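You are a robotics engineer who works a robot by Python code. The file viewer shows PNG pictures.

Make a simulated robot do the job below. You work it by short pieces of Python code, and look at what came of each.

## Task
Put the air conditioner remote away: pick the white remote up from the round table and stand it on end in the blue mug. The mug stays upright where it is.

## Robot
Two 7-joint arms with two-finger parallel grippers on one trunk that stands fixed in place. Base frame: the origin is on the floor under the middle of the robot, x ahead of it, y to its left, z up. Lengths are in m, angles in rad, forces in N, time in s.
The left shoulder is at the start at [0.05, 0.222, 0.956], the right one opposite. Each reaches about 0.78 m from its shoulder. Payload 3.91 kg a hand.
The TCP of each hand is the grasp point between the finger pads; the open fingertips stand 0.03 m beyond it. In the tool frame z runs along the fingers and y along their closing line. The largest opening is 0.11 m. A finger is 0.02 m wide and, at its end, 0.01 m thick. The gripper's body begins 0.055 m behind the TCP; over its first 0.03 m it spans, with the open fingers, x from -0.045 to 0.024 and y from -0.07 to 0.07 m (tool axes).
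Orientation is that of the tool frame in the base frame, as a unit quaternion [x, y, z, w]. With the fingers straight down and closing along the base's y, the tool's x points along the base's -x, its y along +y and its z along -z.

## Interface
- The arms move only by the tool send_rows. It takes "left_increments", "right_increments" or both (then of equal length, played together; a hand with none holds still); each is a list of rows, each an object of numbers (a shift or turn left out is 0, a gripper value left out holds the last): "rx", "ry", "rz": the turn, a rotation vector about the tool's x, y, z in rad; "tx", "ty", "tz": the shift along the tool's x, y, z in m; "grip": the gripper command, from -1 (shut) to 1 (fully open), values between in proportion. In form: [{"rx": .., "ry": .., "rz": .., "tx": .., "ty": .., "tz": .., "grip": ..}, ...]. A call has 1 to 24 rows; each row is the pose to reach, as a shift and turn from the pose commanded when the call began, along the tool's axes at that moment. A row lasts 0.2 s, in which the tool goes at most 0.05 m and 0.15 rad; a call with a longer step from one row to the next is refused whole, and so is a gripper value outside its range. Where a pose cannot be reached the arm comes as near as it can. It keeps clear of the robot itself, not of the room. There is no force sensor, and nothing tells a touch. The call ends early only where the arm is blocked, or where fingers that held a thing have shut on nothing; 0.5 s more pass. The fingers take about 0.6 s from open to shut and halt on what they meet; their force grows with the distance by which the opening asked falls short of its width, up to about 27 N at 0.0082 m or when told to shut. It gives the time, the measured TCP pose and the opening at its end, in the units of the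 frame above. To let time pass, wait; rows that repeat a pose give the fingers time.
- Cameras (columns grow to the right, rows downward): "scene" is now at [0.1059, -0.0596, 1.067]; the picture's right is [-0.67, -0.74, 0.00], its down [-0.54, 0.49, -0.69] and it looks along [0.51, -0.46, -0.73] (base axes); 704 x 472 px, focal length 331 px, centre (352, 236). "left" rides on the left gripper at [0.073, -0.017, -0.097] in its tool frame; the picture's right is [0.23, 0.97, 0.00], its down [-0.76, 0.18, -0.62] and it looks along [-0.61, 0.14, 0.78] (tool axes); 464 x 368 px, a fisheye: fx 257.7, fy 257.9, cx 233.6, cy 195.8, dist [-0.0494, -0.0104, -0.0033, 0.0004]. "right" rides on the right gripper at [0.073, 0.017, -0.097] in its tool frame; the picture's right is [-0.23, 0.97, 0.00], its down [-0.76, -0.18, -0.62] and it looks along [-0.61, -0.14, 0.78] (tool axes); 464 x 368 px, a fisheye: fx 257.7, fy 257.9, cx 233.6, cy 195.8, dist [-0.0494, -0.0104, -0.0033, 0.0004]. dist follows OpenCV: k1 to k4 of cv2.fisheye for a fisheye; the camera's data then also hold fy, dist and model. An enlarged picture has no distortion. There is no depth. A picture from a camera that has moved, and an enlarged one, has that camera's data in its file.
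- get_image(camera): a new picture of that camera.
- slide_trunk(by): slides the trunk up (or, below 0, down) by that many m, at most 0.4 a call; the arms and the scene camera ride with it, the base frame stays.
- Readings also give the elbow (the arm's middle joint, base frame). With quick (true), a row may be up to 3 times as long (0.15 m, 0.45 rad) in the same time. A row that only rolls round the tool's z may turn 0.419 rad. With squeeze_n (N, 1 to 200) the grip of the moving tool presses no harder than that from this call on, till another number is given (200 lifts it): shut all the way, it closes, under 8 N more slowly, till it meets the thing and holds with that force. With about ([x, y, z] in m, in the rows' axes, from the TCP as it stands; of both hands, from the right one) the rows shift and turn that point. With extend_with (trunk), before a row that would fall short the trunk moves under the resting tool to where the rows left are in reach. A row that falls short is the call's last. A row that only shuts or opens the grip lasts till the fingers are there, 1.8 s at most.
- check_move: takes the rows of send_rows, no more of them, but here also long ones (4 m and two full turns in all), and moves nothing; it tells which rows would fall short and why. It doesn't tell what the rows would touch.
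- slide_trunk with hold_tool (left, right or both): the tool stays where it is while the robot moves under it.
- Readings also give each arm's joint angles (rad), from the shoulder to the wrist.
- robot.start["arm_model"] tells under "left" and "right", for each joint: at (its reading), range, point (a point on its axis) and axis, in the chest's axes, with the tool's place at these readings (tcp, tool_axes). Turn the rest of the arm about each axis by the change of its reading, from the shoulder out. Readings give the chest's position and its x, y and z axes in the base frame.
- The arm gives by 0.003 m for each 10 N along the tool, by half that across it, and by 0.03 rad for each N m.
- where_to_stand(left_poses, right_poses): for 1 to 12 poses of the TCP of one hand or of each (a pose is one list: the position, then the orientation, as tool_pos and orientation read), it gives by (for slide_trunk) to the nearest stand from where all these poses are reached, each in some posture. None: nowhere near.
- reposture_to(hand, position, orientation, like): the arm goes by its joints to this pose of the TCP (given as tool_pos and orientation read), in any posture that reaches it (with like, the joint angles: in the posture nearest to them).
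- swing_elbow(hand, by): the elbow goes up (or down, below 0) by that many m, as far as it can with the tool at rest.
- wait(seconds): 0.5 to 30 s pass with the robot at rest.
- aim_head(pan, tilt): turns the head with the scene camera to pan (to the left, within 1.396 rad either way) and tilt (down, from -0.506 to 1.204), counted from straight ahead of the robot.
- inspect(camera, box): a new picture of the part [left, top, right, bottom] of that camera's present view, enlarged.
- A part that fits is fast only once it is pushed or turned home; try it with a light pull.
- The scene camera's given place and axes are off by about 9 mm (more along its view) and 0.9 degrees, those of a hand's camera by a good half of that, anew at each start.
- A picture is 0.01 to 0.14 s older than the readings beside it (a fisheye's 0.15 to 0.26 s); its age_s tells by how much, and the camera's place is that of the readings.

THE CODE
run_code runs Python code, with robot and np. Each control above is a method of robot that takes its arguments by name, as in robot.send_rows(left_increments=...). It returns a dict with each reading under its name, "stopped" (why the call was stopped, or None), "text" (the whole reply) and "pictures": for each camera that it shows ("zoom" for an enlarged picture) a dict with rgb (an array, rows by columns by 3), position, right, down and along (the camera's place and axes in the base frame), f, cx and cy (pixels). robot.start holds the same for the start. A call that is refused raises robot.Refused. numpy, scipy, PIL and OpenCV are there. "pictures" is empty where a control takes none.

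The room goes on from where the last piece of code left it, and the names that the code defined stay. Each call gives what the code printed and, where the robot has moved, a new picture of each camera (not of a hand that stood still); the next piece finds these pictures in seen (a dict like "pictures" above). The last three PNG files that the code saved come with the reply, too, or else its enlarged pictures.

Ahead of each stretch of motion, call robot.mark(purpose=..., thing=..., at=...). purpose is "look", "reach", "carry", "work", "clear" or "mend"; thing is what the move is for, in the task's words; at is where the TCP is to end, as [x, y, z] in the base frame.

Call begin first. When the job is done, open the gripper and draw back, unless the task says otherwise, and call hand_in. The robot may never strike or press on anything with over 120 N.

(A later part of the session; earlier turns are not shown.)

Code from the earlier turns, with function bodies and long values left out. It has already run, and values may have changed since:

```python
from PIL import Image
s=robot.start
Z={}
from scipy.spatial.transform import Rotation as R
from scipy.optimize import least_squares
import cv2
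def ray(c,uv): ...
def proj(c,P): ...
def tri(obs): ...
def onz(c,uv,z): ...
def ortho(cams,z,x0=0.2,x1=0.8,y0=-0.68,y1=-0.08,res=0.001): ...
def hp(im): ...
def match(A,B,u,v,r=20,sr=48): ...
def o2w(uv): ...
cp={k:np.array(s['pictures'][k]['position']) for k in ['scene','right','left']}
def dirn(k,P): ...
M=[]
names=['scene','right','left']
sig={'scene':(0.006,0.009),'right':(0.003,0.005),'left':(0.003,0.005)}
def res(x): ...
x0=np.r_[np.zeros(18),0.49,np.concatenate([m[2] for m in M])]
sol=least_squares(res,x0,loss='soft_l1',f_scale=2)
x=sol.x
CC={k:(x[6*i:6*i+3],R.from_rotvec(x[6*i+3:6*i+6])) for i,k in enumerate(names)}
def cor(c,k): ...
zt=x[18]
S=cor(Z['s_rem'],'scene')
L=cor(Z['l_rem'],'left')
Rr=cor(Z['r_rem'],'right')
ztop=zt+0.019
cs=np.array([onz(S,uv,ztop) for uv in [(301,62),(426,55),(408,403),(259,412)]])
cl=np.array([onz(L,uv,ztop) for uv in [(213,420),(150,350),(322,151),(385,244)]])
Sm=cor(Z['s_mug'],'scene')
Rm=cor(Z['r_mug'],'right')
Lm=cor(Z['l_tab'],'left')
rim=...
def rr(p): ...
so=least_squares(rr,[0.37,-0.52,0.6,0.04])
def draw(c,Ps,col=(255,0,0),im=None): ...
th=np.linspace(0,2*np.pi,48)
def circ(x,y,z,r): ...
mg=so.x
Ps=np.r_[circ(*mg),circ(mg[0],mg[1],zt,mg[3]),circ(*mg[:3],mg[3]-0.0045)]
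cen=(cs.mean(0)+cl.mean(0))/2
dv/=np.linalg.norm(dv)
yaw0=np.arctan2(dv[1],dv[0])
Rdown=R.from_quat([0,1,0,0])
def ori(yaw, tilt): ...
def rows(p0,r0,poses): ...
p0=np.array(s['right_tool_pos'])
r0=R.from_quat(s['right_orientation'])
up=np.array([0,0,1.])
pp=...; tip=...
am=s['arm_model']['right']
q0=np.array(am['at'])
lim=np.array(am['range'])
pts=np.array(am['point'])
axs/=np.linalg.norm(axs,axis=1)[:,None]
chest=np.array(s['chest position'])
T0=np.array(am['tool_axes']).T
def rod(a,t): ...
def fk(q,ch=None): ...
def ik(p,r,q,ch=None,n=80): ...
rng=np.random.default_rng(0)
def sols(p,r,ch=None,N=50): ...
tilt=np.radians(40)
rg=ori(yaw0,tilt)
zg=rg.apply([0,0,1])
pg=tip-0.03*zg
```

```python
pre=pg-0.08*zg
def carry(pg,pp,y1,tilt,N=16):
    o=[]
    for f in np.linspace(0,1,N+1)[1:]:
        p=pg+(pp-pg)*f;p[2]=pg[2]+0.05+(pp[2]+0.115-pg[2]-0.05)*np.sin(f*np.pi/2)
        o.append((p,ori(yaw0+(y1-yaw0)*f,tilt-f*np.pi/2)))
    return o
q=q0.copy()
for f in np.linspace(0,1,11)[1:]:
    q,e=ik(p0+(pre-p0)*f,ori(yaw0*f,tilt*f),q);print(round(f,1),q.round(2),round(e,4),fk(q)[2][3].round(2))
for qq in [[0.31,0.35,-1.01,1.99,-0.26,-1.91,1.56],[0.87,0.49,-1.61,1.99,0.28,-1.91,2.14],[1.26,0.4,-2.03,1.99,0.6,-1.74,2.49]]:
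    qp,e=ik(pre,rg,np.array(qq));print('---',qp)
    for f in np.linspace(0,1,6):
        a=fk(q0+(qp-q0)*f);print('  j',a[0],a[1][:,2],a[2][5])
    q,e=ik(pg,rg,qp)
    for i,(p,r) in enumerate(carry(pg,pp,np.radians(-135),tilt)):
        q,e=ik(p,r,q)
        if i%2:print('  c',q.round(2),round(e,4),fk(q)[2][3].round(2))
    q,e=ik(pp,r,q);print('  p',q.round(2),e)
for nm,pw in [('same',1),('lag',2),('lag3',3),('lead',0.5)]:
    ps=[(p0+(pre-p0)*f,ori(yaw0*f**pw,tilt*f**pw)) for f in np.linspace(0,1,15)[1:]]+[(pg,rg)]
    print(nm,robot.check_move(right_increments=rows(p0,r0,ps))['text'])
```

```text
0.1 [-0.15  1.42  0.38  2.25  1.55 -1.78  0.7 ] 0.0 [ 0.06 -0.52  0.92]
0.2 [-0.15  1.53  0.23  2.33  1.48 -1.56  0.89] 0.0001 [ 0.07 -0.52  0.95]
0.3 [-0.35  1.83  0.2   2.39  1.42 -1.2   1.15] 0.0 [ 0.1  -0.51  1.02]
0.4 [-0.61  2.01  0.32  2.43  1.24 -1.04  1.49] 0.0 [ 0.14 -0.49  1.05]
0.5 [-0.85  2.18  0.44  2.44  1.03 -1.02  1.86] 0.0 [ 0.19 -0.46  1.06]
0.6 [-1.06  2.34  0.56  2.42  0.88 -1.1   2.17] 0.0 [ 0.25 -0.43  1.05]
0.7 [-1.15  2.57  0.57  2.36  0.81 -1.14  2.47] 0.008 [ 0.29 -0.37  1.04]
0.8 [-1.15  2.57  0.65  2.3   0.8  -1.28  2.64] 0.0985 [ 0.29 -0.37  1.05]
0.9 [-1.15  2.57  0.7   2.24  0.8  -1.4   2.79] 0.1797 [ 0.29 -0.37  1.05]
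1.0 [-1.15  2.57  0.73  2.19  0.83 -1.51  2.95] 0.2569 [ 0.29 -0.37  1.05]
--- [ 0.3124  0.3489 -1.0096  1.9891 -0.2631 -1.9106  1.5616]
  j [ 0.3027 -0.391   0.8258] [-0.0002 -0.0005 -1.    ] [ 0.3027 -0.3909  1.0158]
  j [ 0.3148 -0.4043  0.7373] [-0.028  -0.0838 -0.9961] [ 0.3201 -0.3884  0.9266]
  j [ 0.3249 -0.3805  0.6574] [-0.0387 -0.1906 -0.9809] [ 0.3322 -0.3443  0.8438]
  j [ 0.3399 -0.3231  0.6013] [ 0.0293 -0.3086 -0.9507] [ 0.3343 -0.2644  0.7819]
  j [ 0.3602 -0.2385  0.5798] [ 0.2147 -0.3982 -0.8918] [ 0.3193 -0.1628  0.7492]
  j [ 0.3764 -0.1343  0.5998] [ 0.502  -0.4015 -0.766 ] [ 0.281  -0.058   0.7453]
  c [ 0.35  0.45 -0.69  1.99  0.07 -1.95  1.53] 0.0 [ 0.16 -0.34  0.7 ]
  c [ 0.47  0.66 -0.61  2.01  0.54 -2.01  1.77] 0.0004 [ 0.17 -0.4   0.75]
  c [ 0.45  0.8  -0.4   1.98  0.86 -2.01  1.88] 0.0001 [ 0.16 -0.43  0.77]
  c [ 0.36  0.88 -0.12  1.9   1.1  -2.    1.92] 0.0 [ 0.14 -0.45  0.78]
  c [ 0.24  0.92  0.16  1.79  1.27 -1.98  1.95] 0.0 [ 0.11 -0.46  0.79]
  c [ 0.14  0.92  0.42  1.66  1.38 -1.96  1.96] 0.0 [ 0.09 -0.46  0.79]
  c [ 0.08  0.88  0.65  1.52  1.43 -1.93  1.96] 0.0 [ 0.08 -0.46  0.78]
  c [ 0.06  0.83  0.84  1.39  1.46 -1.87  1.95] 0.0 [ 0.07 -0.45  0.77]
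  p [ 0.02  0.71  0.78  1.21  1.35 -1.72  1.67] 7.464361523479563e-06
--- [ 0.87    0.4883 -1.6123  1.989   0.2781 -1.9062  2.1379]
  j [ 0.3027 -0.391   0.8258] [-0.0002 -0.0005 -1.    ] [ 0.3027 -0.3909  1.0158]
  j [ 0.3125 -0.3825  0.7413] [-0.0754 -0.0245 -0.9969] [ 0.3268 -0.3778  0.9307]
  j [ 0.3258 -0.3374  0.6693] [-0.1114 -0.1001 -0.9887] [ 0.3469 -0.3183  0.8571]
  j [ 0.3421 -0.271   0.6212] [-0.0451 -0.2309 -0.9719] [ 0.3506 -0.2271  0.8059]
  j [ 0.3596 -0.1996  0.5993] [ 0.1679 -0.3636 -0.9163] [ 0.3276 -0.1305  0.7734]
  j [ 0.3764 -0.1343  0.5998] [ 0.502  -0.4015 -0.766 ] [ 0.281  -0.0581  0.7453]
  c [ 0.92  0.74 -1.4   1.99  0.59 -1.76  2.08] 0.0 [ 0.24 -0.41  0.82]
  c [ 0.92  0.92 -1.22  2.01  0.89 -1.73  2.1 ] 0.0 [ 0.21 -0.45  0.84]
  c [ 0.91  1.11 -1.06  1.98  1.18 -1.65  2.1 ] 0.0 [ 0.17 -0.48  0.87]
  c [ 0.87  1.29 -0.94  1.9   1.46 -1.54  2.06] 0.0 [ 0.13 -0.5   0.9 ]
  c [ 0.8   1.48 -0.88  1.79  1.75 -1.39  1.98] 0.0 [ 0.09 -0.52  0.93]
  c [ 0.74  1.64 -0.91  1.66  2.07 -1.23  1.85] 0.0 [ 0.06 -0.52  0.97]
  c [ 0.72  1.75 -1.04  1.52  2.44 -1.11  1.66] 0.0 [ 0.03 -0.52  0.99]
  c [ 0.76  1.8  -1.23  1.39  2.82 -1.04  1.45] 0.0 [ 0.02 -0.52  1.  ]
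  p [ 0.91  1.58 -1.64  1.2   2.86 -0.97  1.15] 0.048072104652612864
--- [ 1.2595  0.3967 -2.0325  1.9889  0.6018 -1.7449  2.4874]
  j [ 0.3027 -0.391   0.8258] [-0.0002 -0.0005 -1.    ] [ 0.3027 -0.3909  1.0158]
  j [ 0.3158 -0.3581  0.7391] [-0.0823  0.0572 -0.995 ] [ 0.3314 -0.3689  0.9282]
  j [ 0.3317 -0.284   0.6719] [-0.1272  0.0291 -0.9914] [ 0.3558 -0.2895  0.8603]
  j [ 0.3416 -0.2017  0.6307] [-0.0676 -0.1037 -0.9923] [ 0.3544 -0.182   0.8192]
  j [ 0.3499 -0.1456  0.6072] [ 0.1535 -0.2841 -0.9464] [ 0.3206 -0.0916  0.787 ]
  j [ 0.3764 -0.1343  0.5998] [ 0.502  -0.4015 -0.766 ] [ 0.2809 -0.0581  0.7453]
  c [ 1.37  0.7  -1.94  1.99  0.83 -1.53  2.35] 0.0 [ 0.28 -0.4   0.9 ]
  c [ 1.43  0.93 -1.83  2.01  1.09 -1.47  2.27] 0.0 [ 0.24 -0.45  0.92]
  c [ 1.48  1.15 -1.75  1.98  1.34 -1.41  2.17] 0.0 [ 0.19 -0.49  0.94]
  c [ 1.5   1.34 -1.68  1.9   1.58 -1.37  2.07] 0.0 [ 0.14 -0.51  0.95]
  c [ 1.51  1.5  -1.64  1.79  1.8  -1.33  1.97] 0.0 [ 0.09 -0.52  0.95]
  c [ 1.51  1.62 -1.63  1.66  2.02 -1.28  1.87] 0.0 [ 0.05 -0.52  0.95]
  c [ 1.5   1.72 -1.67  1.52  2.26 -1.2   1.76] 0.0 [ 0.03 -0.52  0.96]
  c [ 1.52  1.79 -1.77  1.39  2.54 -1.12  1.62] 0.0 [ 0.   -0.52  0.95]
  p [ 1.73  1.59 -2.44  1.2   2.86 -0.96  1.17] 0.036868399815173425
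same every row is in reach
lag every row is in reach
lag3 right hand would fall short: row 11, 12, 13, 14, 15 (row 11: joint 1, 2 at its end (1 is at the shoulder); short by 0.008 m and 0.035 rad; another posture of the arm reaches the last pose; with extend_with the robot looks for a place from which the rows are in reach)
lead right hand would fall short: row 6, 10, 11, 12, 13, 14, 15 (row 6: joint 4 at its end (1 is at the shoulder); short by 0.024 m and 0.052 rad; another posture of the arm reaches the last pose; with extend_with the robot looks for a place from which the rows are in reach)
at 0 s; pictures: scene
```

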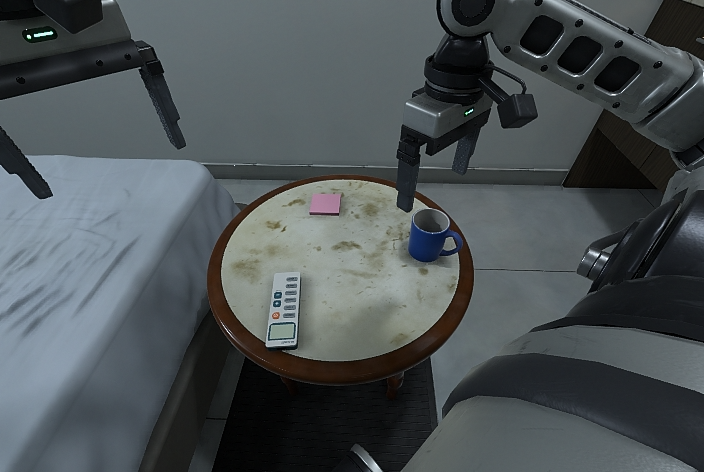

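```python
for n in [8,10,12]:
  for yw in [-120,-135]:
    y1=np.radians(yw);h=np.array([np.cos(y1),np.sin(y1),0]);pp=np.array([mg[0],mg[1],zt+0.008+0.134])+h*0.022
    ps=[(p0+(pre-p0)*f,ori(yaw0*f,tilt*f)) for f in np.linspace(0,1,n+1)[1:]]+[(pg,rg),(pg+0.05*up,rg)]+carry(pg,pp,y1,tilt,8)
    rp=ps[-1][1];ps+=[(pp,rp),(pp-0.07*rp.apply([0,0,1])+0.04*up,rp)]
    print(n,yw,robot.check_move(right_increments=rows(p0,r0,ps))['text'])
# path that sinks a little earlier, as the joint-space path does
for sag in [0.02,0.04,0.06]:
    ps=[(p0+(pre-p0)*f-up*sag*np.sin(np.pi*f),ori(yaw0*f,tilt*f**1.3)) for f in np.linspace(0,1,11)[1:]]+[(pg,rg),(pg+0.05*up,rg)]+carry(pg,pp,y1,tilt,8)+[(pp,rp),(pp-0.07*rp.apply([0,0,1])+0.04*up,rp)]
    q=q0.copy();print('sag',sag,robot.check_move(right_increments=rows(p0,r0,ps))['text'])
    for i,(p,r) in enumerate(ps):
        q,e=ik(p,r,q)
        if i%2:print('  ',i,q.round(2),round(e,4),fk(q)[2][3].round(2))
```

```text
8 -120 every row is in reach
8 -135 every row is in reach
10 -120 every row is in reach
10 -135 every row is in reach
12 -120 every row is in reach
12 -135 every row is in reach
sag 0.02 every row is in reach
   1 [-0.2   1.67  0.17  2.3   1.55 -1.42  0.88] 0.0001 [ 0.08 -0.52  0.98]
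   3 [-0.7   2.05  0.33  2.38  1.28 -0.98  1.47] 0.0 [ 0.16 -0.48  1.05]
   5 [-1.11  2.35  0.55  2.37  0.9  -1.03  2.14] 0.0 [ 0.25 -0.43  1.04]
   7 [-1.15  2.57  0.63  2.27  0.8  -1.22  2.63] 0.1048 [ 0.29 -0.37  1.05]
   9 [-1.15  2.57  0.73  2.19  0.83 -1.51  2.95] 0.2569 [ 0.29 -0.37  1.05]
   11 [-1.15  2.57  0.66  2.06  0.78 -1.37  2.82] 0.2327 [ 0.29 -0.37  1.05]
   13 [-1.15  2.5   0.58  2.01  1.33 -1.    2.46] 0.0001 [ 0.28 -0.39  1.04]
   15 [-0.86  1.97  0.5   1.9   1.79 -1.08  2.03] 0.0 [ 0.16 -0.49  1.02]
   17 [-0.56  1.46  0.53  1.66  1.92 -1.37  1.91] 0.0 [ 0.05 -0.52  0.93]
   19 [-0.46  1.12  0.77  1.39  1.95 -1.46  1.9 ] 0.0 [ 0.01 -0.5   0.84]
   21 [-0.58  1.11  0.82  1.24  2.02 -1.49  1.7 ] 0.0 [-0.   -0.5   0.85]
sag 0.04 every row is in reach
   1 [-0.22  1.7   0.12  2.3   1.53 -1.36  0.89] 0.0 [ 0.08 -0.52  0.99]
   3 [-0.79  2.06  0.34  2.36  1.2  -0.95  1.51] 0.0 [ 0.17 -0.48  1.05]
   5 [-1.15  2.4   0.51  2.33  0.84 -1.    2.21] 0.0001 [ 0.26 -0.42  1.03]
   7 [-1.15  2.57  0.61  2.26  0.76 -1.21  2.66] 0.1208 [ 0.29 -0.37  1.04]
   9 [-1.15  2.57  0.73  2.19  0.83 -1.51  2.95] 0.2569 [ 0.29 -0.37  1.05]
   11 [-1.15  2.57  0.66  2.06  0.78 -1.37  2.82] 0.2327 [ 0.29 -0.37  1.05]
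   13 [-1.15  2.5   0.58  2.01  1.33 -1.    2.46] 0.0001 [ 0.28 -0.39  1.04]
   15 [-0.86  1.97  0.5   1.9   1.79 -1.08  2.03] 0.0 [ 0.16 -0.49  1.02]
   17 [-0.56  1.46  0.53  1.66  1.92 -1.37  1.91] 0.0 [ 0.05 -0.52  0.93]
   19 [-0.46  1.12  0.77  1.39  1.95 -1.46  1.9 ] 0.0 [ 0.01 -0.5   0.84]
   21 [-0.58  1.11  0.82  1.24  2.02 -1.49  1.7 ] 0.0 [-0.   -0.5   0.85]
sag 0.06 every row is in reach
   1 [-0.28  1.71  0.12  2.29  1.5  -1.31  0.9 ] 0.0 [ 0.08 -0.52  0.99]
   3 [-0.88  2.08  0.36  2.34  1.13 -0.92  1.56] 0.0 [ 0.18 -0.48  1.04]
   5 [-1.15  2.53  0.41  2.3   0.76 -0.9   2.36] 0.0001 [ 0.28 -0.39  1.04]
   7 [-1.15  2.57  0.59  2.24  0.73 -1.21  2.69] 0.137 [ 0.29 -0.37  1.04]
   9 [-1.15  2.57  0.73  2.19  0.83 -1.51  2.95] 0.2569 [ 0.29 -0.37  1.05]
   11 [-1.15  2.57  0.66  2.06  0.78 -1.37  2.82] 0.2327 [ 0.29 -0.37  1.05]
   13 [-1.15  2.5   0.58  2.01  1.33 -1.    2.46] 0.0001 [ 0.28 -0.39  1.04]
   15 [-0.86  1.97  0.5   1.9   1.79 -1.08  2.03] 0.0 [ 0.16 -0.49  1.02]
   17 [-0.56  1.46  0.53  1.66  1.92 -1.37  1.91] 0.0 [ 0.05 -0.52  0.93]
   19 [-0.46  1.12  0.77  1.39  1.95 -1.46  1.9 ] 0.0 [ 0.01 -0.5   0.84]
   21 [-0.58  1.11  0.82  1.24  2.02 -1.49  1.7 ] 0.0 [-0.   -0.5   0.85]
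at 0 s; pictures: scene
```

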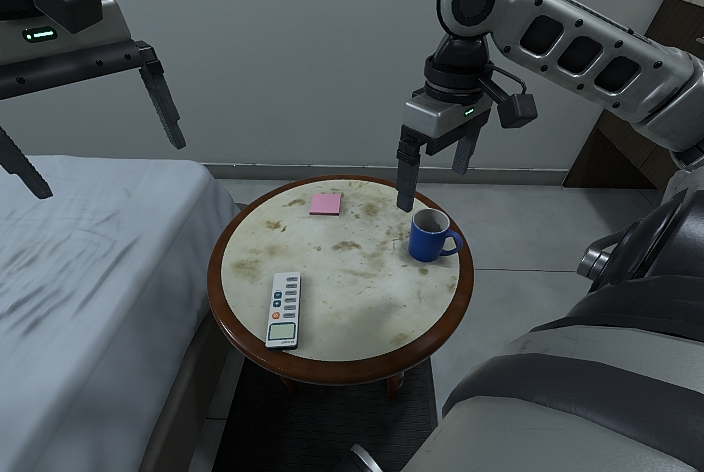

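```python
def ease(n,a=0.25):
    t=np.linspace(0,1,n+1)[1:];v=1/(1-a)
    return np.where(t<a,v*t*t/(2*a),np.where(t>1-a,1-v*(1-t)**2/(2*a),v*(t-a/2)))
pre=pg-0.065*zg
app=[(p0+(pre-p0)*f-up*0.01*np.sin(np.pi*f),ori(yaw0*f,tilt*f**1.2)) for f in ease(12)]
chain=app+[(pg,rg),(pg+0.05*up,rg)]+carry(pg,pp,y1,tilt,8)+[(pp,rp),(pp-0.07*rp.apply([0,0,1])+0.04*up,rp)]
t=robot.check_move(right_increments=rows(p0,r0,chain))['text'];print(t)
if 'every row is in reach' in t:
    robot.mark(purpose='reach',thing='white remote',at=[float(v) for v in pg])
    st=robot.send_rows(right_increments=rows(p0,r0,app));print(st['text']);print(pre,rg.as_quat())
```

```text
every row is in reach
t: 2.1
left_tool_pos: [0.4647, -0.0785, 0.9261]
left_orientation: [0.0, 1.0, 0.0, 0.001]
left_opening: 0.1101
left_joint angles: [1.869, -0.12, -1.445, 0.974, -1.37, 1.806, -2.004]
left_elbow: [0.3291, 0.1661, 1.0459]
right_tool_pos: [0.3577, -0.2183, 0.6559]
right_orientation: [0.221, 0.95, -0.049, 0.215]
right_opening: 0.1102
right_joint angles: [-1.161, 2.557, 0.531, 2.32, 0.82, -1.052, 2.416]
right_elbow: [0.291, -0.3796, 1.0404]
right hand out of reach, approached as far as the arm can: row 8 (row 8: joint 1, 2 at its end (1 is at the shoulder); short by 0.014 m and 0.035 rad)
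right joints allow a turn about the tool's z of: [0.524, -5.411]
trunk travel left (down, up): [-0.198, 0.285]
chest position: [0.0001, 0.0004, 0.956]
chest axes: [[1.0, 0.0001, -0.0001], [-0.0001, 1.0, 0.0], [0.0001, 0.0, 1.0]]
head pan, tilt: [-0.737, 0.812]
[ 0.384  -0.1404  0.5883] [ 0.311   0.8867 -0.1132  0.3227]
at 2 s; pictures: scene, right
```

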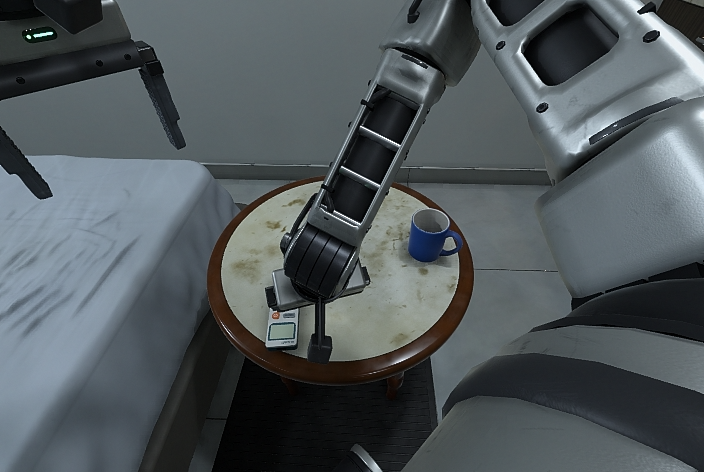

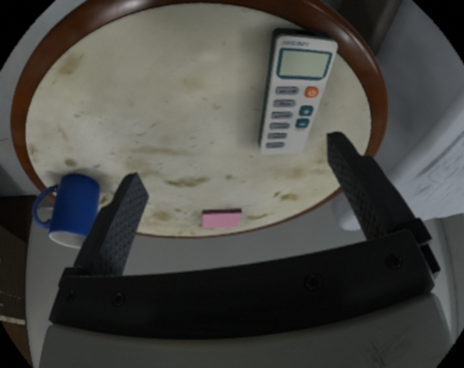

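```python
st1=st;V1=dict(seen)
Z['r1_rem']=robot.inspect(camera='right',box=[230,20,370,160])['pictures']['zoom']
Z['r1_mug']=robot.inspect(camera='right',box=[25,160,125,260])['pictures']['zoom']
Z['r1_tab']=robot.inspect(camera='right',box=[90,30,320,240])['pictures']['zoom']
qc=np.array(st['right_joint angles'])
for qq in [[0.0,0.1,-0.7,1.99,-0.6,-1.75,1.2],[0.31,0.35,-1.01,1.99,-0.26,-1.91,1.56],[0.6,0.45,-1.3,1.99,0,-1.91,1.85],[0.87,0.49,-1.61,1.99,0.28,-1.91,2.14]]:
    qp,e=ik(pre,rg,np.array(qq));print('---',qp,fk(qp)[2][3])
    for f in np.linspace(0,1,11):
        a=fk(qc+(qp-qc)*f);print('  j',a[0],a[1][:,2],a[2][5],a[2][3])
```

```text
--- [ 0.0282  0.111  -0.6652  1.9496 -0.579  -1.7026  1.2118] [ 0.0742 -0.2424  0.6592]
  j [ 0.3586 -0.2179  0.6564] [ 0.3843 -0.186  -0.9043] [ 0.2855 -0.1826  0.8282] [ 0.2896 -0.3776  1.041 ]
  j [ 0.396  -0.3058  0.6826] [ 0.4908 -0.3159 -0.812 ] [ 0.3027 -0.2459  0.8369] [ 0.2379 -0.4359  1.0443]
  j [ 0.4012 -0.3882  0.6991] [ 0.5257 -0.4452 -0.7249] [ 0.3013 -0.3037  0.8368] [ 0.1788 -0.4807  1.0291]
  j [ 0.3829 -0.4534  0.698 ] [ 0.5046 -0.5535 -0.6626] [ 0.287  -0.3482  0.8239] [ 0.1196 -0.5091  0.9954]
  j [ 0.3535 -0.4922  0.6773] [ 0.4518 -0.6275 -0.6341] [ 0.2676 -0.373   0.7977] [ 0.0676 -0.5194  0.9457]
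  j [ 0.3257 -0.4994  0.6409] [ 0.3925 -0.6621 -0.6384] [ 0.251  -0.3736  0.7621] [ 0.0287 -0.5108  0.885 ]
  j [ 0.3095 -0.4738  0.5981] [ 0.348  -0.6589 -0.6669] [ 0.2433 -0.3486  0.7247] [ 0.0067 -0.4839  0.82  ]
  j [ 0.3101 -0.4181  0.5607] [ 0.3327 -0.624  -0.707 ] [ 0.2468 -0.2995  0.695 ] [ 0.0029 -0.4403  0.7583]
  j [ 0.3271 -0.3382  0.5409] [ 0.3538 -0.5651 -0.7453] [ 0.2598 -0.2308  0.6825] [ 0.0158 -0.383   0.7072]
  j [ 0.3549 -0.2424  0.5483] [ 0.4118 -0.489  -0.7689] [ 0.2765 -0.1495  0.6944] [ 0.0415 -0.3156  0.6728]
  j [ 0.384  -0.1404  0.5883] [ 0.502  -0.4015 -0.766 ] [ 0.2885 -0.064   0.7338] [ 0.0742 -0.2424  0.6592]
--- [ 0.3097  0.3624 -0.9999  1.9496 -0.2526 -1.8586  1.5694] [ 0.147  -0.3115  0.6884]
  j [ 0.3586 -0.2179  0.6564] [ 0.3843 -0.186  -0.9043] [ 0.2855 -0.1826  0.8282] [ 0.2896 -0.3776  1.041 ]
  j [ 0.3932 -0.3154  0.6857] [ 0.4722 -0.3589 -0.8051] [ 0.3034 -0.2473  0.8386] [ 0.2396 -0.431   1.0519]
  j [ 0.3931 -0.4026  0.705 ] [ 0.4758 -0.5097 -0.7168] [ 0.3026 -0.3057  0.8411] [ 0.1836 -0.4737  1.0436]
  j [ 0.3698 -0.468   0.7049] [ 0.4225 -0.6195 -0.6616] [ 0.2894 -0.3503  0.8305] [ 0.1291 -0.5031  1.0157]
  j [ 0.3381 -0.5038  0.6833] [ 0.3457 -0.6802 -0.6464] [ 0.2723 -0.3746  0.8061] [ 0.0833 -0.5179  0.9706]
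  j [ 0.3119 -0.5063  0.6456] [ 0.276  -0.6941 -0.6648] [ 0.2594 -0.3744  0.7718] [ 0.0522 -0.5171  0.9135]
  j [ 0.3006 -0.476   0.6022] [ 0.2352 -0.6707 -0.7034] [ 0.2558 -0.3485  0.7358] [ 0.0393 -0.5008  0.8509]
  j [ 0.3073 -0.417   0.5656] [ 0.2359 -0.6218 -0.7468] [ 0.2624 -0.2988  0.7074] [ 0.0455 -0.4701  0.7906]
  j [ 0.3292 -0.336   0.5469] [ 0.2825 -0.5576 -0.7806] [ 0.2754 -0.23    0.6952] [ 0.0688 -0.4267  0.7398]
  j [ 0.3582 -0.241   0.5537] [ 0.3736 -0.4839 -0.7914] [ 0.2871 -0.149   0.704 ] [ 0.1047 -0.3728  0.7044]
  j [ 0.384  -0.1404  0.5883] [ 0.502  -0.4015 -0.766 ] [ 0.2885 -0.0641  0.7338] [ 0.147  -0.3115  0.6884]
--- [ 0.5763  0.4723 -1.3     1.9496  0.0131 -1.8916  1.8558] [ 0.2037 -0.34    0.7291]
  j [ 0.3586 -0.2179  0.6564] [ 0.3843 -0.186  -0.9043] [ 0.2855 -0.1826  0.8282] [ 0.2896 -0.3776  1.041 ]
  j [ 0.3904 -0.3241  0.6882] [ 0.4544 -0.3874 -0.8021] [ 0.3039 -0.2505  0.8406] [ 0.2387 -0.4291  1.0578]
  j [ 0.3843 -0.4154  0.7089] [ 0.4305 -0.5482 -0.717 ] [ 0.3024 -0.3113  0.8451] [ 0.1821 -0.4707  1.0535]
  j [ 0.3551 -0.4802  0.7073] [ 0.3504 -0.6507 -0.6737] [ 0.2884 -0.3565  0.8353] [ 0.1286 -0.5004  1.0278]
  j [ 0.3205 -0.511   0.6822] [ 0.2559 -0.692  -0.6751] [ 0.2718 -0.3795  0.8104] [ 0.086  -0.5166  0.9837]
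  j [ 0.2956 -0.506   0.6411] [ 0.1807 -0.6822 -0.7085] [ 0.2612 -0.3764  0.7756] [ 0.0608 -0.5185  0.9272]
  j [ 0.289  -0.4682  0.5966] [ 0.1456 -0.639  -0.7553] [ 0.2613 -0.3468  0.74  ] [ 0.0563 -0.5062  0.8662]
  j [ 0.3016 -0.4041  0.5619] [ 0.16   -0.5809 -0.7981] [ 0.2711 -0.2937  0.7135] [ 0.0728 -0.4805  0.809 ]
  j [ 0.3277 -0.3223  0.547 ] [ 0.2265 -0.5208 -0.8231] [ 0.2846 -0.2233  0.7033] [ 0.107  -0.4428  0.7637]
  j [ 0.3584 -0.2318  0.5562] [ 0.3431 -0.4628 -0.8174] [ 0.2931 -0.1438  0.7114] [ 0.1532 -0.3951  0.736 ]
  j [ 0.384  -0.1404  0.5883] [ 0.502  -0.4015 -0.766 ] [ 0.2885 -0.0641  0.7338] [ 0.2037 -0.34    0.7291]
--- [ 0.8653  0.501  -1.6199  1.9495  0.2677 -1.8541  2.1305] [ 0.2554 -0.3472  0.7796]
  j [ 0.3586 -0.2179  0.6564] [ 0.3843 -0.186  -0.9043] [ 0.2855 -0.1826  0.8282] [ 0.2896 -0.3776  1.041 ]
  j [ 0.387  -0.3333  0.6904] [ 0.4345 -0.4099 -0.802 ] [ 0.3043 -0.2554  0.8428] [ 0.2359 -0.4289  1.0631]
  j [ 0.3736 -0.4283  0.7109] [ 0.3817 -0.5723 -0.7258] [ 0.301  -0.3195  0.8487] [ 0.1767 -0.4705  1.0611]
  j [ 0.3375 -0.49    0.705 ] [ 0.2764 -0.6567 -0.7016] [ 0.2848 -0.3652  0.8382] [ 0.1223 -0.5002  1.0349]
  j [ 0.3002 -0.5121  0.6733] [ 0.169  -0.6672 -0.7254] [ 0.268  -0.3852  0.811 ] [ 0.0823 -0.5165  0.9888]
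  j [ 0.2781 -0.495   0.6271] [ 0.0941 -0.6245 -0.7753] [ 0.2601 -0.3763  0.7743] [ 0.0636 -0.5187  0.9307]
  j [ 0.2775 -0.4457  0.5821] [ 0.0676 -0.5576 -0.8274] [ 0.2646 -0.3397  0.7393] [ 0.0693 -0.507   0.8705]
  j [ 0.2958 -0.3746  0.552 ] [ 0.0943 -0.4935 -0.8646] [ 0.2778 -0.2808  0.7162] [ 0.0979 -0.4821  0.8183]
  j [ 0.3249 -0.2935  0.5436] [ 0.1763 -0.4484 -0.8763] [ 0.2913 -0.2083  0.7101] [ 0.1441 -0.4458  0.7827]
  j [ 0.3562 -0.213   0.5571] [ 0.3144 -0.4226 -0.85  ] [ 0.2963 -0.1327  0.7186] [ 0.1998 -0.4     0.7693]
  j [ 0.384  -0.1404  0.5883] [ 0.502  -0.4015 -0.766 ] [ 0.2885 -0.0641  0.7338] [ 0.2554 -0.3472  0.7796]
at 2 s; pictures: 043_zoom.png, 044_zoom.png, 045_zoom.png
```

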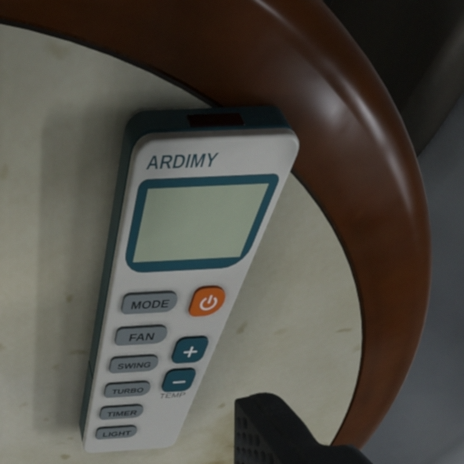

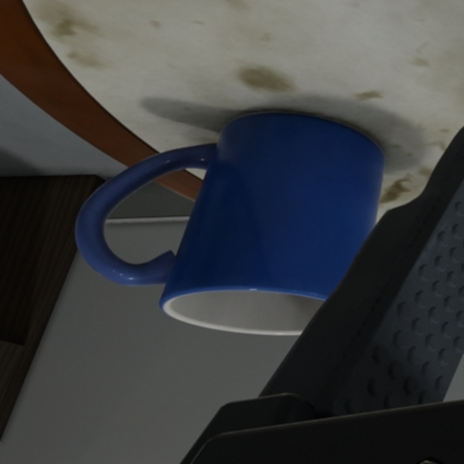

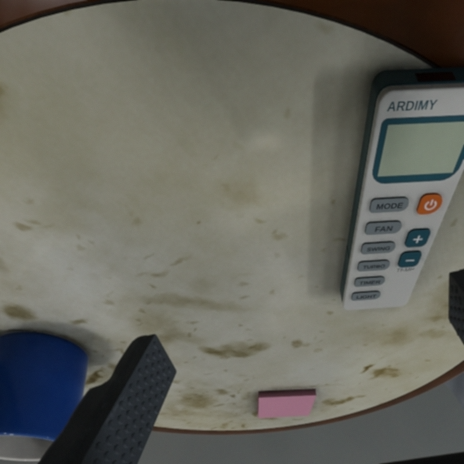

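```python
def corh(c,rt):
    # right camera correction carried in the tool frame
    c=dict(c);t,r=CC['right'];D=rt*r0.inv()
    c['position']=c['position']+D.apply(t);rr_=D*r*D.inv()
    for a in['right','down','along']:c[a]=rr_.apply(c[a])
    return c
rt1=R.from_quat(st1['right_orientation'])
C1=corh(Z['r1_rem'],rt1)
print(proj(C1,x[19:].reshape(-1,3)[-4:]),'seen (208,302),(190,351),(179.5,381.5),(116.5,433.5)')
print(tri([(C1,(208,302)),(Rr,(232,267.5))]),tri([(C1,(208,302)),(L,(300,296))]))
def plen(qs,n=12):
    P=[];Rs=[];W=[]
    for a,b in zip(qs[:-1],qs[1:]):
        for f in np.linspace(0,1,n,endpoint=False):
            k=fk(a+(b-a)*f);P.append(k[0]);Rs.append(k[1]);W.append(k[2][5])
    k=fk(qs[-1]);P.append(k[0]);Rs.append(k[1]);W.append(k[2][5])
    P=np.array(P);Rs=R.from_matrix(np.array(Rs))
    return P,Rs,np.array(W),np.linalg.norm(np.diff(P,axis=0),axis=1).sum(),(Rs[:-1].inv()*Rs[1:]).magnitude().sum()
from scipy.optimize import minimize
best={}
for nm,qq in [('a',[0.31,0.35,-1.01,1.99,-0.26,-1.91,1.56]),('b',[0.6,0.45,-1.3,1.99,0,-1.91,1.85]),('c',[0.87,0.49,-1.61,1.99,0.28,-1.91,2.14])]:
    qp,e=ik(pre,rg,np.array(qq))
    def cost(qm):
        P,Rs,W,l,a=plen([qc,qm,qp],8)
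        return l+0.1*a+5*np.maximum(0,0.587-P[:,2]).sum()+2*np.maximum(0,0.22-W[:,0]).sum()
    o=minimize(cost,(qc+qp)/2,bounds=[(a+0.08,b-0.08) for a,b in lim],method='L-BFGS-B',options=dict(maxiter=60))
    P,Rs,W,l,a=plen([qc,o.x,qp],6);best[nm]=(o.x,qp)
    print(nm,o.x,l,a);print(np.c_[P,Rs.apply([0,0,1]),W].round(3))
```

```text
[[206.7542 296.3019]
 [189.8565 346.4595]
 [177.1135 375.3131]
 [114.3252 427.3679]] seen (208,302),(190,351),(179.5,381.5),(116.5,433.5)
(array([ 0.449 , -0.1748,  0.5299]), array([0.0008, 0.0008])) (array([ 0.449 , -0.174 ,  0.5309]), array([0.0004, 0.0004]))
a [-0.4121  0.5054  0.0265  2.4333  0.0695 -1.1116  0.8615] 0.43637122501380526 1.214807116855474
[[ 0.359 -0.218  0.656  0.384 -0.186 -0.904  0.286 -0.183  0.828]
 [ 0.379 -0.288  0.682  0.468 -0.206 -0.859  0.29  -0.249  0.845]
 [ 0.377 -0.341  0.694  0.536 -0.216 -0.816  0.275 -0.3    0.849]
 [ 0.365 -0.368  0.692  0.596 -0.208 -0.776  0.251 -0.328  0.839]
 [ 0.356 -0.365  0.681  0.657 -0.182 -0.732  0.231 -0.331  0.82 ]
 [ 0.358 -0.337  0.674  0.723 -0.139 -0.676  0.221 -0.31   0.802]
 [ 0.374 -0.288  0.681  0.795 -0.087 -0.601  0.223 -0.271  0.796]
 [ 0.38  -0.256  0.649  0.718 -0.075 -0.692  0.244 -0.242  0.78 ]
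 [ 0.384 -0.223  0.623  0.642 -0.082 -0.763  0.262 -0.208  0.768]
 [ 0.384 -0.193  0.605  0.573 -0.117 -0.811  0.275 -0.171  0.759]
 [ 0.384 -0.168  0.593  0.523 -0.185 -0.832  0.284 -0.133  0.751]
 [ 0.383 -0.15   0.587  0.498 -0.282 -0.82   0.288 -0.097  0.743]
 [ 0.384 -0.14   0.588  0.502 -0.402 -0.766  0.289 -0.064  0.734]]
b [-0.3836  0.7144  0.0465  2.4333  0.2025 -1.1664  0.9935] 0.4375775412865605 1.290294802752165
[[ 0.359 -0.218  0.656  0.384 -0.186 -0.904  0.286 -0.183  0.828]
 [ 0.38  -0.284  0.685  0.465 -0.218 -0.858  0.292 -0.243  0.848]
 [ 0.381 -0.336  0.701  0.526 -0.235 -0.818  0.281 -0.291  0.856]
 [ 0.372 -0.365  0.703  0.578 -0.23  -0.783  0.262 -0.321  0.852]
 [ 0.364 -0.368  0.696  0.632 -0.202 -0.748  0.244 -0.33   0.839]
 [ 0.365 -0.347  0.689  0.693 -0.15  -0.705  0.233 -0.318  0.823]
 [ 0.378 -0.305  0.693  0.763 -0.081 -0.642  0.233 -0.29   0.814]
 [ 0.383 -0.266  0.655  0.676 -0.051 -0.735  0.254 -0.257  0.795]
 [ 0.384 -0.225  0.627  0.59  -0.041 -0.806  0.272 -0.217  0.78 ]
 [ 0.383 -0.187  0.607  0.517 -0.069 -0.853  0.285 -0.174  0.769]
 [ 0.38  -0.159  0.594  0.471 -0.143 -0.87   0.291 -0.132  0.759]
 [ 0.38  -0.143  0.587  0.465 -0.259 -0.846  0.291 -0.094  0.748]
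 [ 0.384 -0.14   0.588  0.502 -0.402 -0.766  0.288 -0.064  0.734]]
c [-0.3452  1.0072  0.1162  2.4333  0.5386 -1.2411  1.1174] 0.4518046747092023 1.3883924337021776
[[ 0.359 -0.218  0.656  0.384 -0.186 -0.904  0.286 -0.183  0.828]
 [ 0.379 -0.278  0.687  0.445 -0.234 -0.864  0.294 -0.234  0.852]
 [ 0.381 -0.326  0.709  0.485 -0.258 -0.835  0.289 -0.277  0.867]
 [ 0.375 -0.355  0.718  0.518 -0.25  -0.818  0.276 -0.308  0.873]
 [ 0.368 -0.364  0.717  0.555 -0.209 -0.805  0.262 -0.324  0.87 ]
 [ 0.367 -0.351  0.713  0.603 -0.135 -0.786  0.252 -0.326  0.863]
 [ 0.375 -0.319  0.714  0.665 -0.032 -0.746  0.249 -0.313  0.855]
 [ 0.375 -0.285  0.667  0.561 -0.005 -0.828  0.268 -0.284  0.825]
 [ 0.374 -0.239  0.632  0.462  0.01  -0.887  0.286 -0.241  0.8  ]
 [ 0.371 -0.193  0.607  0.386 -0.019 -0.922  0.297 -0.19   0.782]
 [ 0.368 -0.158  0.592  0.358 -0.105 -0.928  0.3   -0.138  0.768]
 [ 0.371 -0.139  0.585  0.396 -0.242 -0.886  0.295 -0.093  0.753]
 [ 0.384 -0.14   0.588  0.502 -0.402 -0.766  0.288 -0.064  0.734]]
at 2 s; pictures: none, as the robot has not moved
```

```python
def bez(Pc,u):
    from math import comb
    n=len(Pc)-1;return sum(comb(n,i)*u**i*(1-u)**(n-i)*np.array(Pc[i]) for i in range(n+1))
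def sm(u):u=np.clip(u,0,1);return u*u*(3-2*u)
def carry2(pg,ph,y1,N=20,a0=0.1,b0=0.1,b1=1.0):
    o=[]
    c1=pg+up*0.13;c2=pg+(ph-pg)*0.55+np.array([0.03,0,0]);c2[2]=ph[2]+0.03
    for u in ease(N,0.2):
        fa=np.clip((u-a0)/(1-a0),0,1);fb=np.clip((u-b0)/(b1-b0),0,1)
        o.append((bez([pg,c1,c2,ph],u),ori(yaw0+(y1-yaw0)*fa,tilt-fb*np.pi/2)))
    return o
for q1 in [0.3,0.45,0.58,0.7]:
  qp,e=ik(pre,rg,np.array([q1,0.45,-0.7-q1,1.95,q1-0.57,-1.88,q1+1.27]))
  for yw in [-120,-135,-150]:
    y1=np.radians(yw);h=np.array([np.cos(y1),np.sin(y1),0]);pp=np.array([mg[0],mg[1],0.65])+h*0.022
    q,e=ik(pg,rg,qp);Q=[];E=[]
    for p,r in carry2(pg,pp+0.115*up,y1,a0=0.2,b0=0.08,b1=0.95):
        q,e=ik(p,r,q);Q.append(q);E.append(e)
    for p in [pp+0.05*up,pp,pp-0.05*r.apply([0,0,1])+0.03*up,pp-0.07*r.apply([0,0,1])+0.08*up]:
        q,e=ik(p,r,q);Q.append(q);E.append(e)
    Q=np.array(Q);print(qp[0].round(2),yw,np.minimum(Q-lim[:,0],lim[:,1]-Q).min(0).round(2),round(max(E),4),Q[-3].round(2),np.abs(np.diff(Q,axis=0)).max().round(2))
```

```text
0.32 -120 [1.26 0.8  1.59 0.53 1.21 0.   1.18] 0.0005 [ 0.14  0.9   0.49  0.93  1.53 -1.78  1.42] 0.26
0.32 -135 [1.06 0.8  1.59 0.53 1.28 0.   1.01] 0.0006 [-0.04  0.75  0.73  1.21  1.45 -1.66  1.69] 0.26
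0.32 -150 [0.95 0.8  1.47 0.53 1.38 0.   0.8 ] 0.0006 [-0.13  0.6   0.85  1.45  1.33 -1.53  1.93] 0.29
0.45 -120 [1.26 0.86 1.43 0.53 1.21 0.   1.18] 0.0001 [ 0.14  0.9   0.49  0.93  1.53 -1.78  1.42] 0.2
0.45 -135 [1.06 0.86 1.43 0.53 1.28 0.   1.01] 0.0001 [-0.04  0.75  0.73  1.21  1.45 -1.66  1.69] 0.22
0.45 -150 [0.95 0.86 1.43 0.53 1.38 0.   0.8 ] 0.0001 [-0.13  0.6   0.85  1.45  1.33 -1.53  1.93] 0.24
0.57 -120 [1.2  0.9  1.28 0.53 1.09 0.05 1.16] 0.0001 [ 0.09  0.95  0.4   0.93  1.65 -1.72  1.42] 0.17
0.57 -135 [0.99 0.9  1.28 0.53 1.22 0.03 1.01] 0.0001 [-0.08  0.79  0.69  1.21  1.51 -1.61  1.69] 0.18
0.57 -150 [0.93 0.9  1.28 0.53 1.36 0.01 0.8 ] 0.0001 [-0.14  0.61  0.85  1.45  1.35 -1.52  1.93] 0.2
0.69 -120 [1.04 0.85 1.14 0.53 0.01 0.18 1.05] 0.0001 [ 0.1   1.33 -0.4   0.93  2.45 -1.37  1.24] 0.31
0.69 -135 [1.31 0.73 0.73 0.53 0.   0.16 0.99] 0.0427 [ 1.11  1.59 -1.83  1.21  2.86 -0.97  1.16] 0.43
0.69 -150 [0.59 0.92 1.14 0.53 0.99 0.14 0.79] 0.0001 [-0.37  0.79  0.7   1.45  1.63 -1.26  1.95] 0.55
at 2 s; pictures: none, as the robot has not moved
```

```python
qm,qp=best['b']
pre=pre+0.004*up
qp,e=ik(pre,rg,qp)
k=fk(qm)
robot.mark(purpose='mend',thing='white remote',at=[float(v) for v in pre])
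try:
    st=robot.reposture_to(hand='right',position=[float(v) for v in k[0]],orientation=[float(v) for v in R.from_matrix(k[1]).as_quat()],like=[float(v) for v in qm])
    print(st['text'])
    if st['stopped'] is None and np.abs(np.array(st['right_joint angles'])-qm).max()<0.2:
        st=robot.reposture_to(hand='right',position=[float(v) for v in pre],orientation=[float(v) for v in rg.as_quat()],like=[float(v) for v in qp])
        print(st['text'],pre,qp)
except robot.Refused as e:print('refused',e)
```

```text
t: 6.3
left_tool_pos: [0.4647, -0.0785, 0.9258]
left_orientation: [0.0, 1.0, 0.0, 0.001]
left_opening: 0.1101
left_joint angles: [1.871, -0.12, -1.445, 0.97, -1.368, 1.808, -2.005]
left_elbow: [0.3307, 0.1663, 1.0403]
right_tool_pos: [0.3769, -0.3045, 0.6918]
right_orientation: [0.201, 0.883, 0.049, 0.421]
right_opening: 0.1102
right_joint angles: [-0.384, 0.698, 0.052, 2.438, 0.201, -1.171, 0.981]
right_elbow: [-0.0157, -0.4121, 0.7374]
trunk travel left (down, up): [-0.198, 0.285]
chest position: [-0.0004, -0.0009, 0.9539]
chest axes: [[1.0, 0.0, 0.0], [0.0, 1.0, 0.0], [0.0, 0.0, 1.0]]
head pan, tilt: [-0.737, 0.812]
t: 9.0
left_tool_pos: [0.4646, -0.0787, 0.9259]
left_orientation: [0.0, 1.0, 0.0, 0.001]
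left_opening: 0.1101
left_joint angles: [1.869, -0.12, -1.445, 0.974, -1.37, 1.806, -2.004]
left_elbow: [0.3285, 0.166, 1.0444]
right_tool_pos: [0.3842, -0.1396, 0.5922]
right_orientation: [0.313, 0.886, -0.115, 0.322]
right_opening: 0.1102
right_joint angles: [0.525, 0.45, -1.232, 1.953, -0.037, -1.904, 1.794]
right_elbow: [0.1952, -0.3349, 0.7208]
trunk travel left (down, up): [-0.198, 0.285]
chest position: [-0.0002, 0.0002, 0.9568]
chest axes: [[1.0, 0.0, 0.0], [0.0, 1.0, 0.0], [0.0, 0.0, 1.0]]
head pan, tilt: [-0.737, 0.812] [ 0.384  -0.1404  0.5923] [ 0.5804  0.4731 -1.2961  1.9601  0.0175 -1.9024  1.8518]
at 9 s; pictures: scene, right
```

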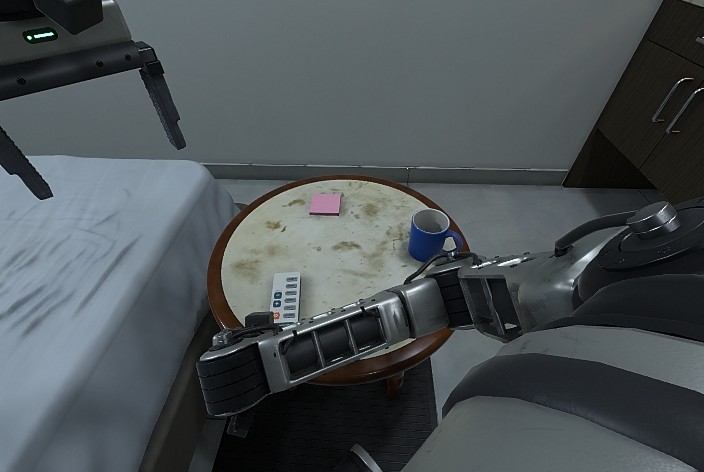

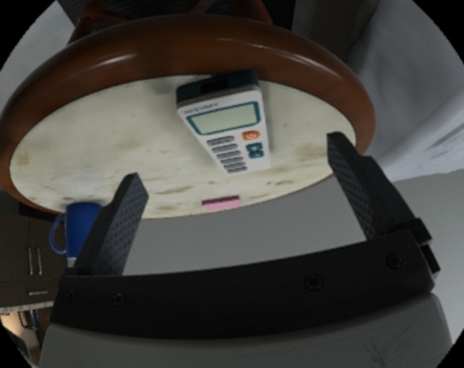

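```python
st2=st;V2=dict(seen);rt2=R.from_quat(st2['right_orientation'])
Z['r2_rem']=robot.inspect(camera='right',box=[165,60,285,180])['pictures']['zoom']
Z['r2_mug']=robot.inspect(camera='right',box=[35,180,135,280])['pictures']['zoom']
C2=corh(Z['r2_rem'],rt2)
Pk=np.r_[x[19:].reshape(-1,3)[-4:],[[0.4119,-0.1895,0.5256],[0.3904,-0.1724,0.5258],[0.417,-0.1395,0.5262],[0.4377,-0.1567,0.5268]]]
print(proj(C2,Pk),proj(C1,Pk))
Image.fromarray(np.hstack([draw(C1,Pk),draw(C2,Pk)])).resize((1856,928),Image.BICUBIC).save('k.png')
```

```text
[[326.727  299.3268]
 [338.996  342.7388]
 [343.7883 363.0856]
 [278.9232 417.7278]
 [160.9089 288.15  ]
 [118.5031 225.5637]
 [335.5278 176.6489]
 [345.4617 251.0102]] [[206.7542 296.3019]
 [189.8565 346.4595]
 [177.1135 375.3131]
 [114.3252 427.3679]
 [131.5818 254.5577]
 [146.5602 179.3196]
 [268.1983 174.9782]
 [238.5886 249.9242]]
at 9 s; pictures: k.png
```

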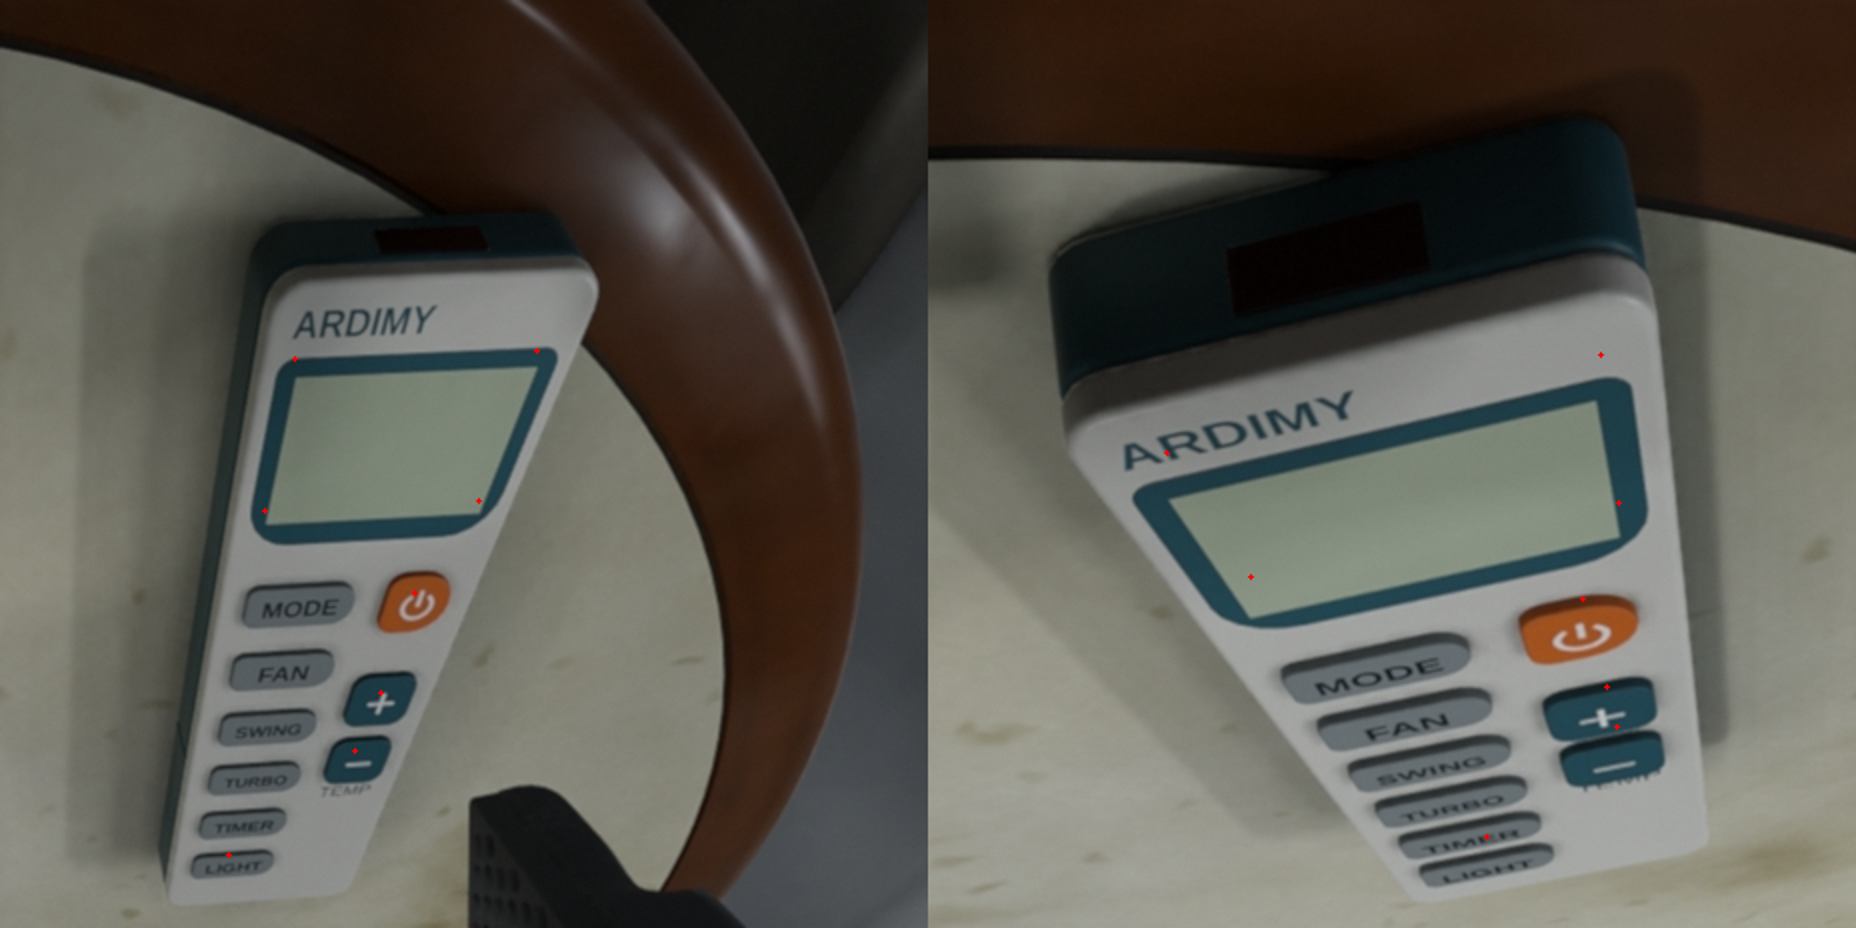

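```python
views={'scene':('scene',cp['scene'],R.identity()),'left':('left',cp['left'],R.identity()),'right':('right',cp['right'],R.identity()),
 'r1':('right',Z['r1_rem']['position'],rt1*r0.inv()),'r2':('right',Z['r2_rem']['position'],rt2*r0.inv())}
M2=[(dict(o),t,P) for (o,t,_),P in zip(M,x[19:].reshape(-1,3))]
for a,b,c,P in [((395,302),(281,218),(213,215),Pk[4]),((391.5,366),(313.5,181),(247,174),Pk[5]),((280,372.5),(361,251),(298,205.5),Pk[6]),((287,308),(329,282),(263,244),Pk[7])]:
    M2.append(({'scene':ray(Z['s_rem'],a)[1],'left':ray(Z['l_rem'],b)[1],'right':ray(Z['r_rem'],c)[1]},False,P))
u1=[(417,605),(380,704),(358,763.5),(233,867),(266,524),(295,377),(538,366),(478,514)]
u2=[(1581,637),(1602,718),(1614,767),(1488,869),(1250,618),(1169,499),(1597,401),(1620,537)]
for m,a,b in zip(M2[-8:],u1,u2):
    m[0]['r1']=ray(Z['r1_rem'],(a[0]/2,a[1]/2))[1];m[0]['r2']=ray(Z['r2_rem'],((b[0]-928)/2,b[1]/2))[1]
M2[5][0]['r1']=ray(Z['r1_mug'],(265,78))[1]
# table stains in view r1
C1t=corh(Z['r1_tab'],rt1);O1,_,_=ortho([C1t],zt+0.004);Ob,_,_=ortho([cor(Z['s_tab'],'scene')],zt);H1,Hb=hp(O1),hp(Ob)
for j,m in enumerate(M2):
    if not m[1]:continue
    uv=np.array([(-0.08-m[2][1])*1000,(0.8-m[2][0])*1000]);ui=np.round(uv).astype(int)
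    a,ma=match(Hb,H1,ui[0],ui[1],sr=14)
    if ma>0.8:
        P=o2w(a+uv-ui);P[2]=zt+0.004;m[0]['r1']=ray(Z['r1_tab'],proj(C1t,P)[0])[1];print(j,a-ui,ma)
def res2(x):
    r=[]
    C={k:(x[6*i:6*i+3],x[6*i+3:6*i+6]) for i,k in enumerate(names)}
    for i,k in enumerate(names):r+=list(C[k][0]/sig[k][0])+list(C[k][1]/sig[k][1])
    VV={k:(p+D.apply(C[n][0]),R.from_rotvec(D.apply(C[n][1])).as_matrix()) for k,(n,p,D) in views.items()}
    for i,k in enumerate(['r1','r2']):
        e=x[len(x)-12+6*i:len(x)-6+6*i];r+=list(e[:3]/0.0003)+list(e[3:]/0.001)
        VV[k]=(VV[k][0]+e[:3],R.from_rotvec(e[3:]).as_matrix()@VV[k][1])
    for j,(o,t,_) in enumerate(M2):
        P=x[19+3*j:22+3*j]
        if t:r.append((P[2]-x[18])/0.0002)
        for k,d in o.items():
            e=P-VV[k][0];e/=np.linalg.norm(e);r+=list((e-VV[k][1]@d)/0.001)
    return np.array(r)
sol=least_squares(res2,np.r_[x[:19],np.concatenate([m[2] for m in M2]),np.zeros(12)],loss='soft_l1',f_scale=2)
xx=sol.x;print(xx[:18].reshape(3,6),xx[18],sol.cost,np.abs(sol.fun).max());print(np.sqrt(np.diag(np.linalg.inv(sol.jac.T@sol.jac)))[:22])
KP=xx[19:-12].reshape(-1,3)[-8:];print(KP)
CC={k:(xx[6*i:6*i+3],R.from_rotvec(xx[6*i+3:6*i+6])) for i,k in enumerate(names)};zt=xx[18]
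Z['fa']=robot.inspect(camera='right',box=[95,155,175,235])['pictures']['zoom']
Z['fb']=robot.inspect(camera='right',box=[305,115,385,195])['pictures']['zoom']
p2=np.array(st2['right_tool_pos'])
F=p2+rt2.apply([[a,b*0.0551,0.03] for a in [-0.01,-0.005,0,0.005,0.01] for b in[-1,1]]+[[a,b*0.0551,z] for a in[-0.01,0,0.01] for b in[-1,1] for z in [0.02,0.01,0,-0.01]])
Image.fromarray(np.hstack([draw(corh(Z[k],rt2),F,im=np.clip(Z[k]['rgb']*1.8,0,255).astype(np.uint8)) for k in['fa','fb']])).resize((1856,928),Image.BICUBIC).save('k.png')
```

```text
0 [-1.221   2.9629] 0.9815004467964172
1 [-2.6358  4.148 ] 0.9785776734352112
2 [-1.6929  1.8672] 0.9891443252563477
3 [-2.7299  1.3304] 0.9801652431488037
4 [-3.6804  2.4333] 0.9726417660713196
6 [-1.9358  0.166 ] 0.9947690367698669
9 [-4.5174  2.0078] 0.9040973782539368
12 [-5.235   3.7643] 0.8974489569664001
13 [-1.2593 -0.0406] 0.9781320691108704
14 [-2.0387  0.0361] 0.9842215776443481
15 [1.6663 3.8894] 0.8182818293571472
16 [-0.6778  2.5834] 0.9824128746986389
19 [-2.9834 -0.3296] 0.9693209528923035
20 [-2.4995  2.5713] 0.8894864320755005
21 [-2.7104  0.8966] 0.9320390224456787
[[ 0.0006 -0.0032  0.0172 -0.0024 -0.0135 -0.0062]
 [-0.0005  0.0005  0.0007  0.0039  0.0034  0.0038]
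 [-0.001  -0.0027  0.0026 -0.0018 -0.0014  0.0031]] 0.5110327866613611 33.89312845840293 2.873632338649983
[0.0028 0.0025 0.0025 0.0026 0.0025 0.0027 0.0021 0.0018 0.0017 0.0011 0.0016 0.0026 0.0018 0.002  0.002  0.0028 0.0025 0.0026 0.0023 0.0011 0.0017
 0.0023]
[[ 0.4479 -0.1751  0.5335]
 [ 0.469  -0.1918  0.5336]
 [ 0.484  -0.2038  0.5337]
 [ 0.4978 -0.247   0.5335]
 [ 0.4106 -0.1906  0.5319]
 [ 0.3894 -0.1738  0.5318]
 [ 0.4158 -0.1409  0.5319]
 [ 0.4369 -0.1579  0.5319]]
at 9 s; pictures: k.png
```

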